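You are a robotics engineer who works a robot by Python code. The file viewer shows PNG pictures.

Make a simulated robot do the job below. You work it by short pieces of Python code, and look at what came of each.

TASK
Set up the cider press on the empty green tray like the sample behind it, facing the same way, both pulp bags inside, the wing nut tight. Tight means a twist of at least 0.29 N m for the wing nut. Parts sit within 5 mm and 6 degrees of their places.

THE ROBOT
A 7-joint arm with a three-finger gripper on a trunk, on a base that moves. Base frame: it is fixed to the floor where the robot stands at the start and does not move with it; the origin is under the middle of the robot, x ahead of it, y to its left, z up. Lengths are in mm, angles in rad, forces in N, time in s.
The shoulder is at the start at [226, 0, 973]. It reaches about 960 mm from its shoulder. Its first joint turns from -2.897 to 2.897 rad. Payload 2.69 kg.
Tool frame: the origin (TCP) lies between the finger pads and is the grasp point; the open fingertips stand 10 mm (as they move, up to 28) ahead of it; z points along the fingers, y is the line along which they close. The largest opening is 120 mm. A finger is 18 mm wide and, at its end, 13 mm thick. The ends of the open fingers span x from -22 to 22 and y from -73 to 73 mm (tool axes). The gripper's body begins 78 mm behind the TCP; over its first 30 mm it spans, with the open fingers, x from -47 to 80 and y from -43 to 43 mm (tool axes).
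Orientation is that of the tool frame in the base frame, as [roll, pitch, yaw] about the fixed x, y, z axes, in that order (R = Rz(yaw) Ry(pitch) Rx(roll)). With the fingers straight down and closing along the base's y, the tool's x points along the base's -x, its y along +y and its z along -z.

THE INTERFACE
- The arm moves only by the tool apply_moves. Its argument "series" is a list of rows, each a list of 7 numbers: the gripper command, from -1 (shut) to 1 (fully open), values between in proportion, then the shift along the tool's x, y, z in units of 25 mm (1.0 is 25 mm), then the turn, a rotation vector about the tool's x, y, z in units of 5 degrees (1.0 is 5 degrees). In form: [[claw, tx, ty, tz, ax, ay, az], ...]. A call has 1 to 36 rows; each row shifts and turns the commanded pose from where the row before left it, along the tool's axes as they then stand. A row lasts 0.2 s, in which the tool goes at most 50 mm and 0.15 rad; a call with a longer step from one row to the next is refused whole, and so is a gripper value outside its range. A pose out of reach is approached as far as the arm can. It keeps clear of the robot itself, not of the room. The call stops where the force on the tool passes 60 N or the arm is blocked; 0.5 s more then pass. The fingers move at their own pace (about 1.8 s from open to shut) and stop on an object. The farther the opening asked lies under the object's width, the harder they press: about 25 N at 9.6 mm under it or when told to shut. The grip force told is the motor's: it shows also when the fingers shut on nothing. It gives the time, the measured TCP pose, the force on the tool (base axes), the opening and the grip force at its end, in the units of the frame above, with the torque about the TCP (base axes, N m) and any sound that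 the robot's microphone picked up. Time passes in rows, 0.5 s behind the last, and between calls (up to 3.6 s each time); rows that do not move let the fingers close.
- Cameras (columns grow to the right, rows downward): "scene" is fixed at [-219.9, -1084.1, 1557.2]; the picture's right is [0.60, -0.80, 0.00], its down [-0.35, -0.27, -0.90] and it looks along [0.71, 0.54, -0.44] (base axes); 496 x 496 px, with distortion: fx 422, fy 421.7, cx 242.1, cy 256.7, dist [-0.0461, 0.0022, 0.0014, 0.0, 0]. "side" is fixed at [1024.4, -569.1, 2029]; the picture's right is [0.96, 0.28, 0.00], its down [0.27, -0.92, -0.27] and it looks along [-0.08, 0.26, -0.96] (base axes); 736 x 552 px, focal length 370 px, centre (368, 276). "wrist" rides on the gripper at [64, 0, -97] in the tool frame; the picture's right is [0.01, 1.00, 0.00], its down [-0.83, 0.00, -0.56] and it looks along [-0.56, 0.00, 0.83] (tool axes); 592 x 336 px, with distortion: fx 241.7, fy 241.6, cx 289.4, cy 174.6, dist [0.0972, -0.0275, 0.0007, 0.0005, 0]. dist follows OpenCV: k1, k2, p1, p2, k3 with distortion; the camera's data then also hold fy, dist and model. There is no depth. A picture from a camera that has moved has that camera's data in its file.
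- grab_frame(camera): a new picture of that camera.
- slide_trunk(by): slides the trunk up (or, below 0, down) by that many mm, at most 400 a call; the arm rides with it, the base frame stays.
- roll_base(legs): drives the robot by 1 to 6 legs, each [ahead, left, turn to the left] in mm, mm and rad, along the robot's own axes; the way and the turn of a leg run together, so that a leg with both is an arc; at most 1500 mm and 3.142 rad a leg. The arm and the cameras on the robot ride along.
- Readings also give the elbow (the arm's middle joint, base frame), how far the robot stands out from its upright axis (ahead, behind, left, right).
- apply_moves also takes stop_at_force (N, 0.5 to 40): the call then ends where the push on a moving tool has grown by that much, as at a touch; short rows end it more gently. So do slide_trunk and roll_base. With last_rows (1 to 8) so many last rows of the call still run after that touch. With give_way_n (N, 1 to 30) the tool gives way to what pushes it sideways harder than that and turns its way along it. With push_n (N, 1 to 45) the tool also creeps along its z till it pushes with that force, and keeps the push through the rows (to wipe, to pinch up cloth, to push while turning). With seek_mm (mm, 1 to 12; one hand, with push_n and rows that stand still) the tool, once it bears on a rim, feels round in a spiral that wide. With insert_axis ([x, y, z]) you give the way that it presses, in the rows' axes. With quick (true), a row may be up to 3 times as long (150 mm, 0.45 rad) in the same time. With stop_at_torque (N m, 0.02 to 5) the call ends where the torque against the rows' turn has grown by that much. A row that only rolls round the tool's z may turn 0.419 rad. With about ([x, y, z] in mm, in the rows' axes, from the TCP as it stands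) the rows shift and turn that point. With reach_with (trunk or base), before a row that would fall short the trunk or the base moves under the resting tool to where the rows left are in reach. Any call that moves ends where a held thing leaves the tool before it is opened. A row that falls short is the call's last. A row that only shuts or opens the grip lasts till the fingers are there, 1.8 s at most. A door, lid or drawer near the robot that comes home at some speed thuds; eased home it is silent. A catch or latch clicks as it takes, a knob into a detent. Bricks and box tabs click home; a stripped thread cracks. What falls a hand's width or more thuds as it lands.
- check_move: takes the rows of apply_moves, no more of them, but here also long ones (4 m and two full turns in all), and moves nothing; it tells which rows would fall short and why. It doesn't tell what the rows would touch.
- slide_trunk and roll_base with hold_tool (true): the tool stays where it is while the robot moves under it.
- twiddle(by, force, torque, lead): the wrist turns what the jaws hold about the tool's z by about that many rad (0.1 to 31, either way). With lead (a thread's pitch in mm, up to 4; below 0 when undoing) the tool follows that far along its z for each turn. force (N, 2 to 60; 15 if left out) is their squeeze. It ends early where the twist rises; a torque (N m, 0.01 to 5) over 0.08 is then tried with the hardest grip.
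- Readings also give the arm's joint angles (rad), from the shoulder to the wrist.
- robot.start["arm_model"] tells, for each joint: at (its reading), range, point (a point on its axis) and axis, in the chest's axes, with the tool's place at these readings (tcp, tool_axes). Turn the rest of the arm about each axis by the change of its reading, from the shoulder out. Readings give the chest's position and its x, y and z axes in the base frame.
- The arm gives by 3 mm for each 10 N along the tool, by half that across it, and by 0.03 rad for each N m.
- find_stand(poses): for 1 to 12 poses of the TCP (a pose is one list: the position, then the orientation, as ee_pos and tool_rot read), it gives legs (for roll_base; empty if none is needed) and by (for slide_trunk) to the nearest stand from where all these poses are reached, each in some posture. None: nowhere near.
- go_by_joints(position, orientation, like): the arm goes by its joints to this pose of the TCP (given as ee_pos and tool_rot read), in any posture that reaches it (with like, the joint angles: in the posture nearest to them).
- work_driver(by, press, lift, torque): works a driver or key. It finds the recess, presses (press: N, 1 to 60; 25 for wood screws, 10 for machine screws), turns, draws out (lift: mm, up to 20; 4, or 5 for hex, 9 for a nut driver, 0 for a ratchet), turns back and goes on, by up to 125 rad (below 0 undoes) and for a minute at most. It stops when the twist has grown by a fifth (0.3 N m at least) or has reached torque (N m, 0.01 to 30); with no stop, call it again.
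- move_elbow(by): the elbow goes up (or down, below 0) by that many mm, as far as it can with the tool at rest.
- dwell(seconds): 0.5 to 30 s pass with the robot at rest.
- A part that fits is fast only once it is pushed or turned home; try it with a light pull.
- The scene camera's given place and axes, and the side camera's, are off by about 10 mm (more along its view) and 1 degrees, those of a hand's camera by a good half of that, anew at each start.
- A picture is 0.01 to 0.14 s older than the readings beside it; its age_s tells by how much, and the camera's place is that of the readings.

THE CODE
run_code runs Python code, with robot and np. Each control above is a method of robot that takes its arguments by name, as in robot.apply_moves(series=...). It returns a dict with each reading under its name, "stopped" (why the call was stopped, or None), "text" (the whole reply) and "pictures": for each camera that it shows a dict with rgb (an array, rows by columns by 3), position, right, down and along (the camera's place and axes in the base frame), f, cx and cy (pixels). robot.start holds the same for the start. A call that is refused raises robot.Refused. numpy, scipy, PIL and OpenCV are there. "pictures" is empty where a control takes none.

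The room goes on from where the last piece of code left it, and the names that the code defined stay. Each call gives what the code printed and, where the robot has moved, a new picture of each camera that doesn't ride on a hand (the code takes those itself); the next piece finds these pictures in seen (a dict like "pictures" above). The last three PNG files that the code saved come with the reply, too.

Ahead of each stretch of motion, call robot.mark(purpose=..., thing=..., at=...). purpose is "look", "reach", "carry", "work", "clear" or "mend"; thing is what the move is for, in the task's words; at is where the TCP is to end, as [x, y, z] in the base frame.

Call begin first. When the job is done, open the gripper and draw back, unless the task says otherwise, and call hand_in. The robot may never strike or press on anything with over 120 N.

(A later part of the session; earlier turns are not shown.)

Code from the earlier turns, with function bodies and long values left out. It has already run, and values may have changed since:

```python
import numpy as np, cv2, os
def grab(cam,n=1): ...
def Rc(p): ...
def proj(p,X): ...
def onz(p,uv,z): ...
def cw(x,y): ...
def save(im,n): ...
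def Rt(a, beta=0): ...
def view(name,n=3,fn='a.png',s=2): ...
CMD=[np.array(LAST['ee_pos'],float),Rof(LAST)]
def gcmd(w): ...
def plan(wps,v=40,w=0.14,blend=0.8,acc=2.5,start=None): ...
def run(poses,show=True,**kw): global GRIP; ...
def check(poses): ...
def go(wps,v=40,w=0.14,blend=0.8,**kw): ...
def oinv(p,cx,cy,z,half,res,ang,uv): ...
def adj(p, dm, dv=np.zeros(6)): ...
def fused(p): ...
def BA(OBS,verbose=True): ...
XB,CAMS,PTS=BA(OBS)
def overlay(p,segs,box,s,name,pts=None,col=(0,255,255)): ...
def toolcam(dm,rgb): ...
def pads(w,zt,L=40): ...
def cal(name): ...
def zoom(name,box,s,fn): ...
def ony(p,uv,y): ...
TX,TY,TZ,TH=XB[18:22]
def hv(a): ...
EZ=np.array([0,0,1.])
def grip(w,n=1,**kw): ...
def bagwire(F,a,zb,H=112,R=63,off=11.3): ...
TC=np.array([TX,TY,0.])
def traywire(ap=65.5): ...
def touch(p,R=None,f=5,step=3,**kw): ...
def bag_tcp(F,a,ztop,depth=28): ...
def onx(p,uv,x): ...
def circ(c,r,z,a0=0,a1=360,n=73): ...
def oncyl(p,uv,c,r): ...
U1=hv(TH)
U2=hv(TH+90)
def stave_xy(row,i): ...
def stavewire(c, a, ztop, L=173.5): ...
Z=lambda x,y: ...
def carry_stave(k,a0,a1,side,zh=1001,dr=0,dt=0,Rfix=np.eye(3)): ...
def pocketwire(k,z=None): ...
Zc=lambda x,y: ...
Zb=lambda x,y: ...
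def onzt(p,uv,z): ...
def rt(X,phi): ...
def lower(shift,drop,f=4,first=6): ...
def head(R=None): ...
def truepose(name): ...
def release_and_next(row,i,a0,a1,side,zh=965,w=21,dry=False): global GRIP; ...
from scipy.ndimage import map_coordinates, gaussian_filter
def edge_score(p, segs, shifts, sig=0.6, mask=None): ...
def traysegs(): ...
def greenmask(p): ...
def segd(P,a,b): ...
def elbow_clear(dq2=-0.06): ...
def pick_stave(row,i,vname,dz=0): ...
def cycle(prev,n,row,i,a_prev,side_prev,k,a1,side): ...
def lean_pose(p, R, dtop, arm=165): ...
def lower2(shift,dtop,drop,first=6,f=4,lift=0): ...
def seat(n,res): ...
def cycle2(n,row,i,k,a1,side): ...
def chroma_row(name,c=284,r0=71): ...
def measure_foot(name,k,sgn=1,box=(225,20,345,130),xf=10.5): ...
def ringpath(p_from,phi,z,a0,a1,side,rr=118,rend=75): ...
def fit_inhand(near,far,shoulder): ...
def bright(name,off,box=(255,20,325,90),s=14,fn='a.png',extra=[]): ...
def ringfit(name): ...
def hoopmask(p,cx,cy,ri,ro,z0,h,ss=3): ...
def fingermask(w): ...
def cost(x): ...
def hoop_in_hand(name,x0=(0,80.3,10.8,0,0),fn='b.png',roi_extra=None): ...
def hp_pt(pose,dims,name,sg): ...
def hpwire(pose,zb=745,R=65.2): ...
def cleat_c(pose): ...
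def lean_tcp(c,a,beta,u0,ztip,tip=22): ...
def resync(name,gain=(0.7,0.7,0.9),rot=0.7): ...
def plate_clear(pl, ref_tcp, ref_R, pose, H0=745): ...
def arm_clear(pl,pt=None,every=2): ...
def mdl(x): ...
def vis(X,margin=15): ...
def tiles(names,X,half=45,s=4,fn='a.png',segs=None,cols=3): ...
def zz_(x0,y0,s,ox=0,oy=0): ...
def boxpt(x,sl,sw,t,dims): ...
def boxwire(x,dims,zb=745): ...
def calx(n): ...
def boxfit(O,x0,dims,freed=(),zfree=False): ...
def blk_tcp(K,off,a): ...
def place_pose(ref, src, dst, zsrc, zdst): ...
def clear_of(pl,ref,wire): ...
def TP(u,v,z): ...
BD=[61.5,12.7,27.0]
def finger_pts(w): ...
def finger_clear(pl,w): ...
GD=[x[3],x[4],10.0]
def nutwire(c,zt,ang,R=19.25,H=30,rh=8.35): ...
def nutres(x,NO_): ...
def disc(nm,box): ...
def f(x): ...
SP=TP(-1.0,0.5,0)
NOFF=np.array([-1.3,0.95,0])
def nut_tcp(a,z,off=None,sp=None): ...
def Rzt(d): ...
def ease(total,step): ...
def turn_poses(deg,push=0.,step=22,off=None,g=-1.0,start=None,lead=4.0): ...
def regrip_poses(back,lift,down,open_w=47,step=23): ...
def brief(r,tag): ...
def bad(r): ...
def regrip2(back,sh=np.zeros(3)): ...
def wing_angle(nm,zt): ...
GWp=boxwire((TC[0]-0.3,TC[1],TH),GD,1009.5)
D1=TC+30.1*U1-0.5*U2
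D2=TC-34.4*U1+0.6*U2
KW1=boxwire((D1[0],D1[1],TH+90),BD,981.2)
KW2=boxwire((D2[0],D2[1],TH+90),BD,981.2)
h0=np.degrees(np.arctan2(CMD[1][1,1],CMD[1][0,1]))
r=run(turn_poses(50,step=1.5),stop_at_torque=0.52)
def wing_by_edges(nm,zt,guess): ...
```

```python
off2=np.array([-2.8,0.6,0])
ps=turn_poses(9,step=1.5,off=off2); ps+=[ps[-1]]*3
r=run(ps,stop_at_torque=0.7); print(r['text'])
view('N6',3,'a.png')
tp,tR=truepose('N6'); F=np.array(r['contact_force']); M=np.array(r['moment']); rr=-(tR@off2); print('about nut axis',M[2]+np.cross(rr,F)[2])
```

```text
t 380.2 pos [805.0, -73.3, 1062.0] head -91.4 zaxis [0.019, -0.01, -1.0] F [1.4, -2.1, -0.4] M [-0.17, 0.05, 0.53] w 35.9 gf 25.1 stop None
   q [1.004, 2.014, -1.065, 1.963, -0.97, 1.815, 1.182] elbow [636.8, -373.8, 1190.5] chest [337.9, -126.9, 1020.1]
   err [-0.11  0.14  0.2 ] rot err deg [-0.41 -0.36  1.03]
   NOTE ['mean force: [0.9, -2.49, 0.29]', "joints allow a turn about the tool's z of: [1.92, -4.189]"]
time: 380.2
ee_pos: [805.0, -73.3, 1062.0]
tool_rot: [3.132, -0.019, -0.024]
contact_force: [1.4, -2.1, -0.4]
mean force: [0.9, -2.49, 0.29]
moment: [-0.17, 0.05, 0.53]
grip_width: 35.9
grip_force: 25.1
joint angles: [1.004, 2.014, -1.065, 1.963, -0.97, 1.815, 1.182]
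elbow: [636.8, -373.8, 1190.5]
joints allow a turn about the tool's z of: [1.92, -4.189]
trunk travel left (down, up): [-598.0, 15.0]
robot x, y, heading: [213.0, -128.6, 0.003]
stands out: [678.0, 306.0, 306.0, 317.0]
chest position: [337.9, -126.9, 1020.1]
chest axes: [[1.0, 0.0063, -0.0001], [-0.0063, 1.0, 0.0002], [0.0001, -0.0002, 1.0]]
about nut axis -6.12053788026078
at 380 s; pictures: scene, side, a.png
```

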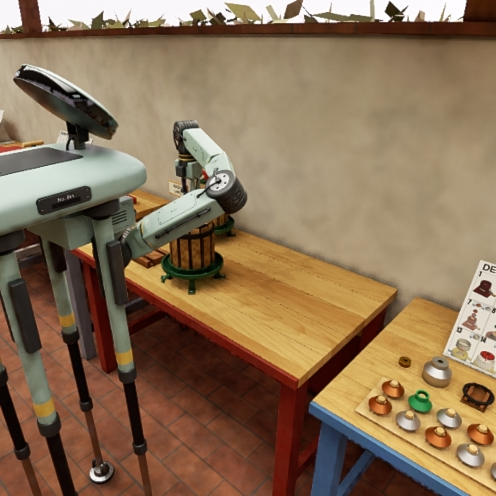

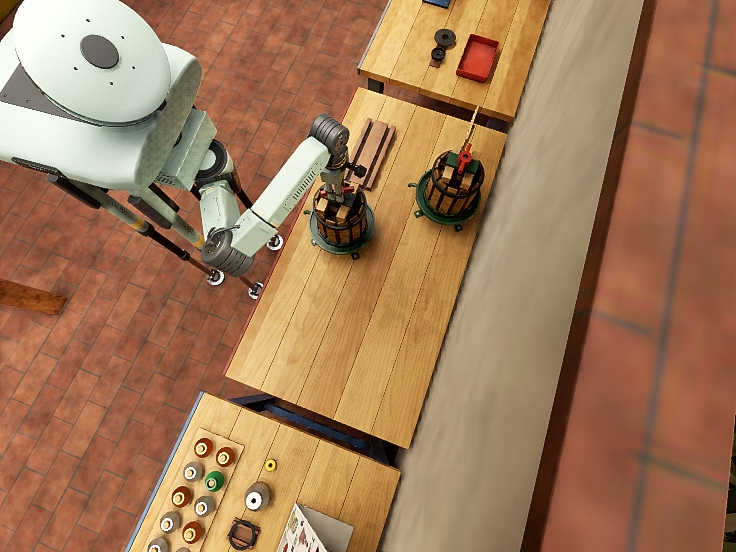

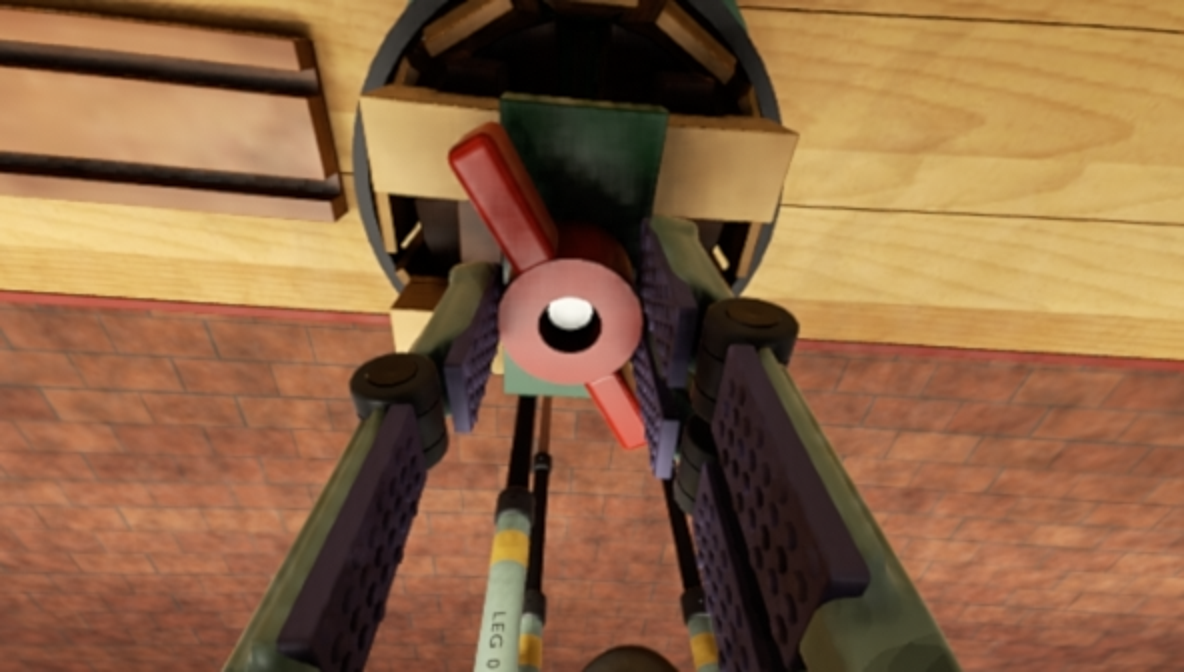

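```python
p0=CMD[0].copy(); R0=CMD[1].copy(); hd=np.degrees(np.arctan2(R0[1,1],R0[0,1])); Rv=Rt(hd+2,0)
end=np.array([735,-235,1105.])
robot.mark(purpose='clear',thing='wing nut',at=end.tolist())
GRIP=gcmd(52)
ps=[(p0,R0,GRIP)]+plan([(p0+12*EZ,R0,None,16),(p0+38*EZ,Rv,None,25),(end,Rv,80,35)])
print(check(ps))
r=run(ps)
view('End',3,'a.png')
sd=adj(grab('side',8),XB[6:12]); CAMS['side']=sd
sc=adj(grab('scene',8),XB[12:18]); CAMS['scene']=sc
_=overlay(sd,[],(295,130,500,275),6,'b.png')
_=overlay(sc,[],(150,160,245,300),8,'c.png')
```

```text
every row is in reach
t 383.2 pos [733.8, -235.4, 1105.4] head -90.2 zaxis [0.001, 0.006, -1.0] F [1.0, -0.6, 0.5] M [-0.02, -0.02, -0.03] w 79.2 gf 0.1 stop None
   q [1.51, 1.957, -0.86, 2.002, -0.867, 1.969, 0.799] elbow [486.8, -448.3, 1177.5] chest [337.9, -126.8, 1020.4]
   err [-1.2 -0.4  0.4] rot err deg [ 0.32 -0.06  0.18]
   NOTE ["joints allow a turn about the tool's z of: [0.0, -3.84]"]
at 383 s; pictures: scene, side, a.png, b.png, c.png
```

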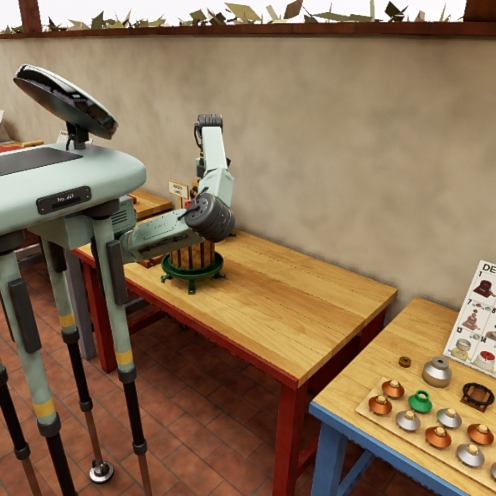

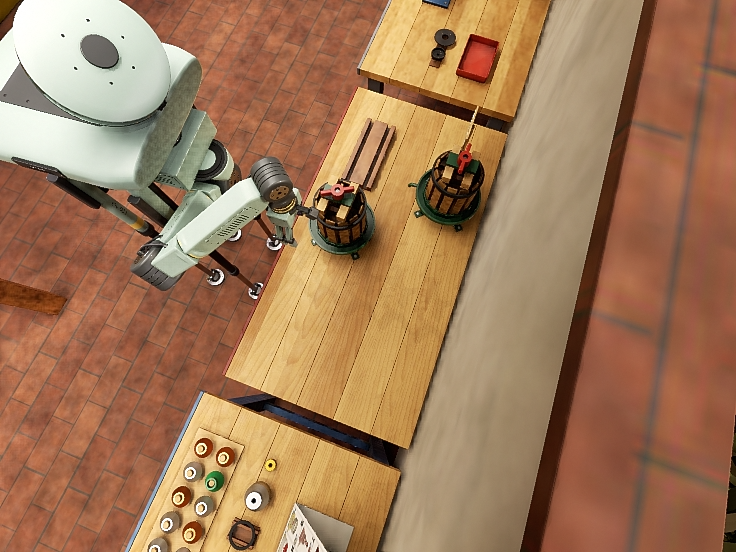

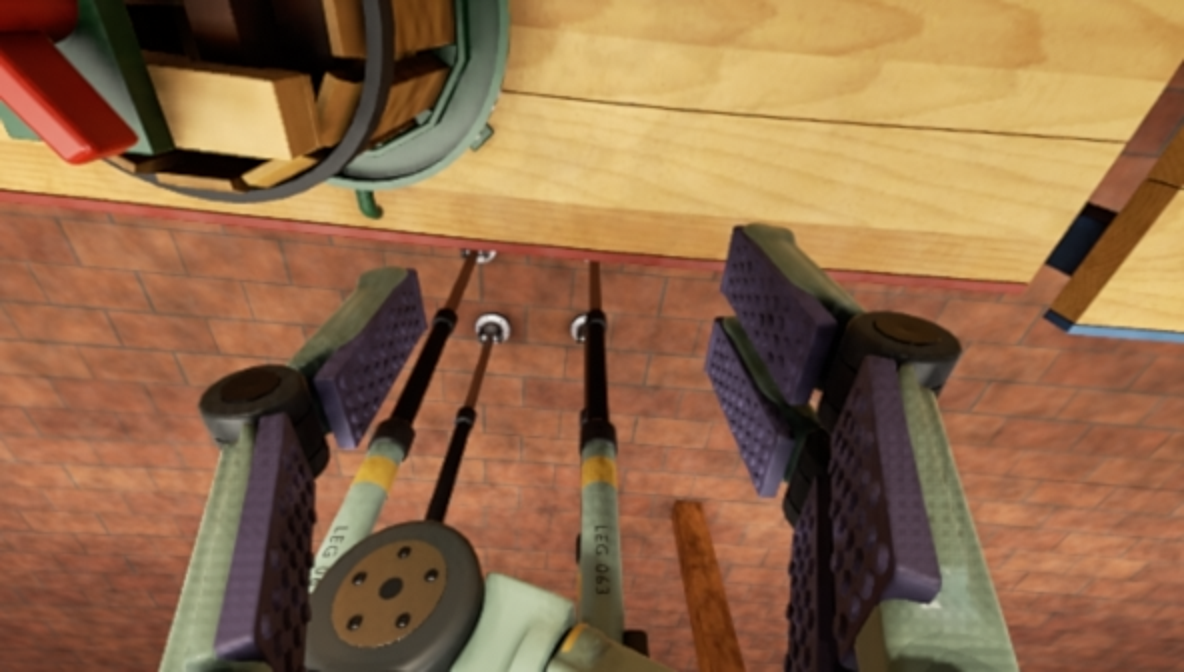

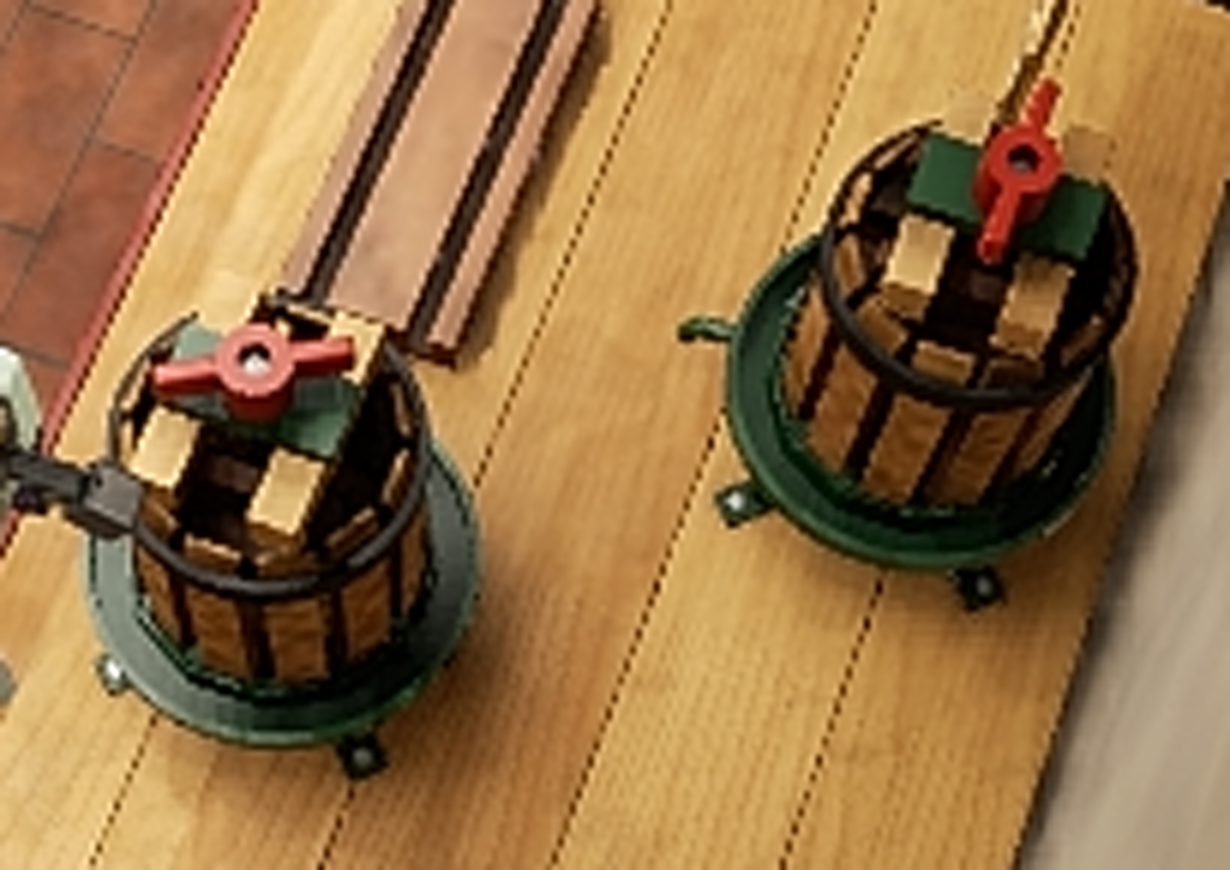

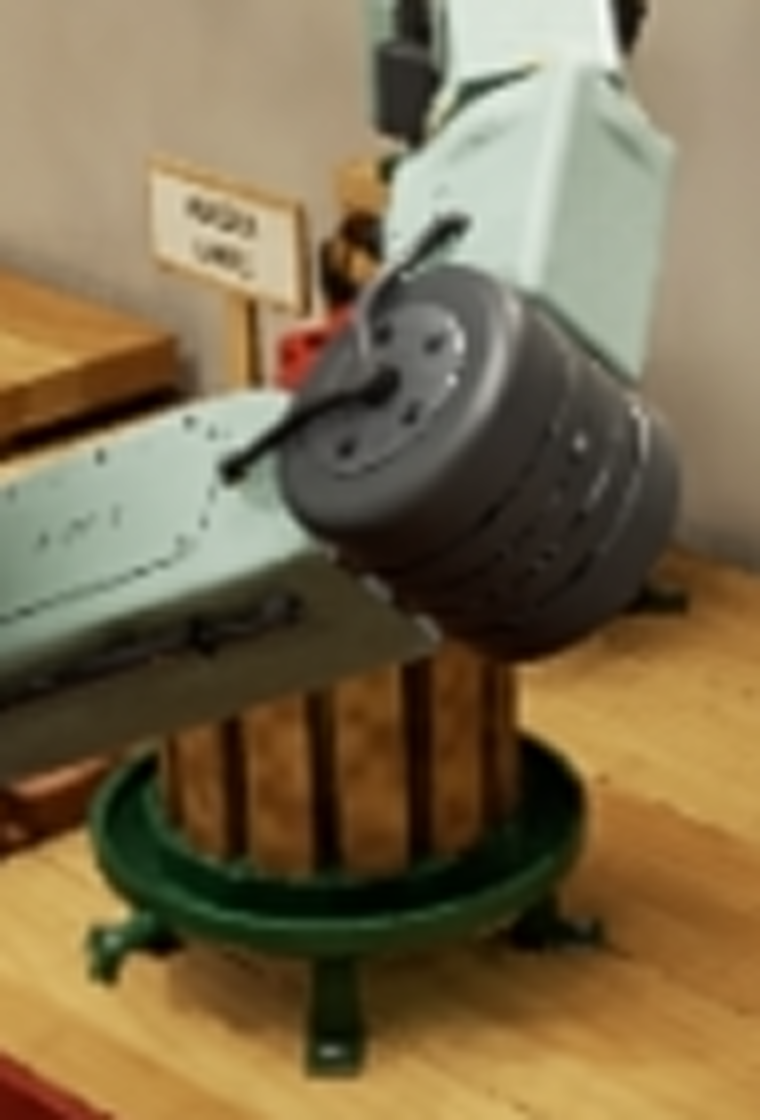

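```python
def stack(c,wing):
    C=np.array([c[0],c[1],0.]); o=[]
    for s in(1,-1):
        d=C+s*32.1*U1; o+=boxwire((d[0],d[1],TH+90),BD,981.5)[1:2]
    o+=boxwire((c[0],c[1],TH),GD,1009.8)[1:2]; nw=nutwire(c,1052.5,wing,R=19); o+=nw[:1]+nw[3:]
    o.append([C+86*hv(t)+958.5*EZ for t in range(0,361,10)])
    return o
a=overlay(sd,stack(TC,25),(303,165,383,245),8,'/tmp/t.jpg'); b=overlay(sd,stack((1140.0,138.5),TH+90),(420,130,500,210),8,'/tmp/t.jpg')
save(np.hstack([a,b]),'a.png')
p=cal('N6'); A=onz(p,cw(470,150),1053); B=onz(p,cw(637,443),1053); print('wings while held',np.degrees(np.arctan2(*(A-B)[1::-1])))
z6=zz_(295,130,6); A=onz(sd,z6(352,348),1052); B=onz(sd,z6(157,374),1052); print('wings now',np.degrees(np.arctan2(*(A-B)[1::-1])))
```

```text
wings while held 25.167222844442954
wings now 24.69148060299665
at 383 s; pictures: a.png
```

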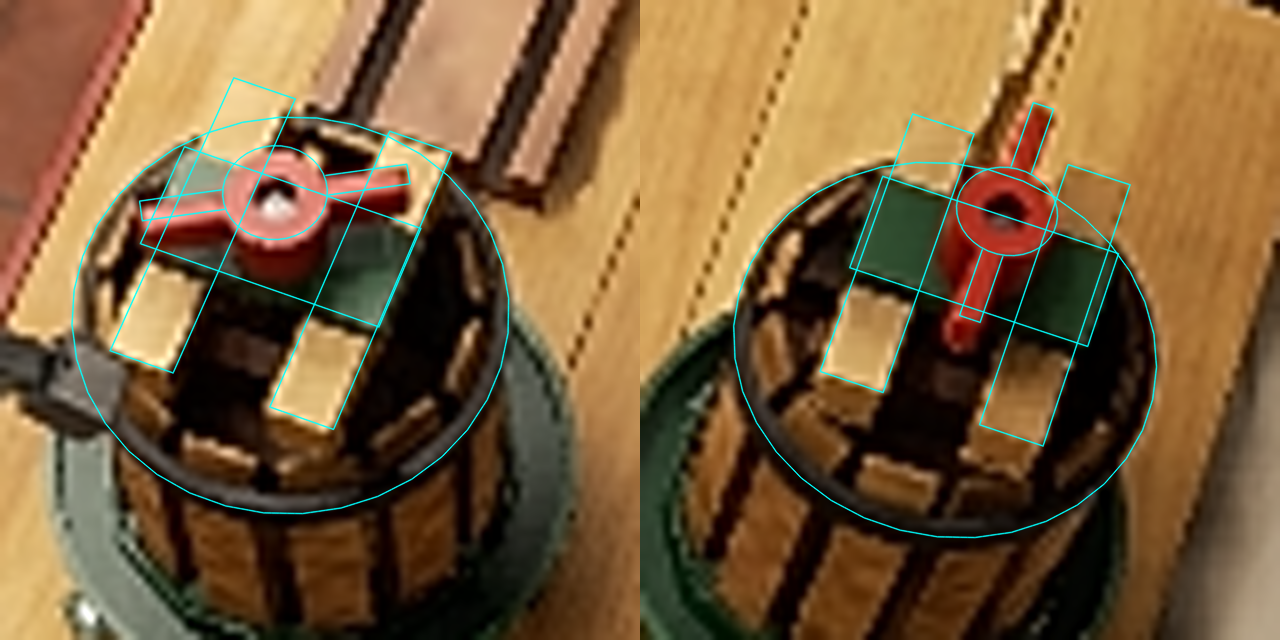

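Request:
hand_in()

```text
Handed in.
```

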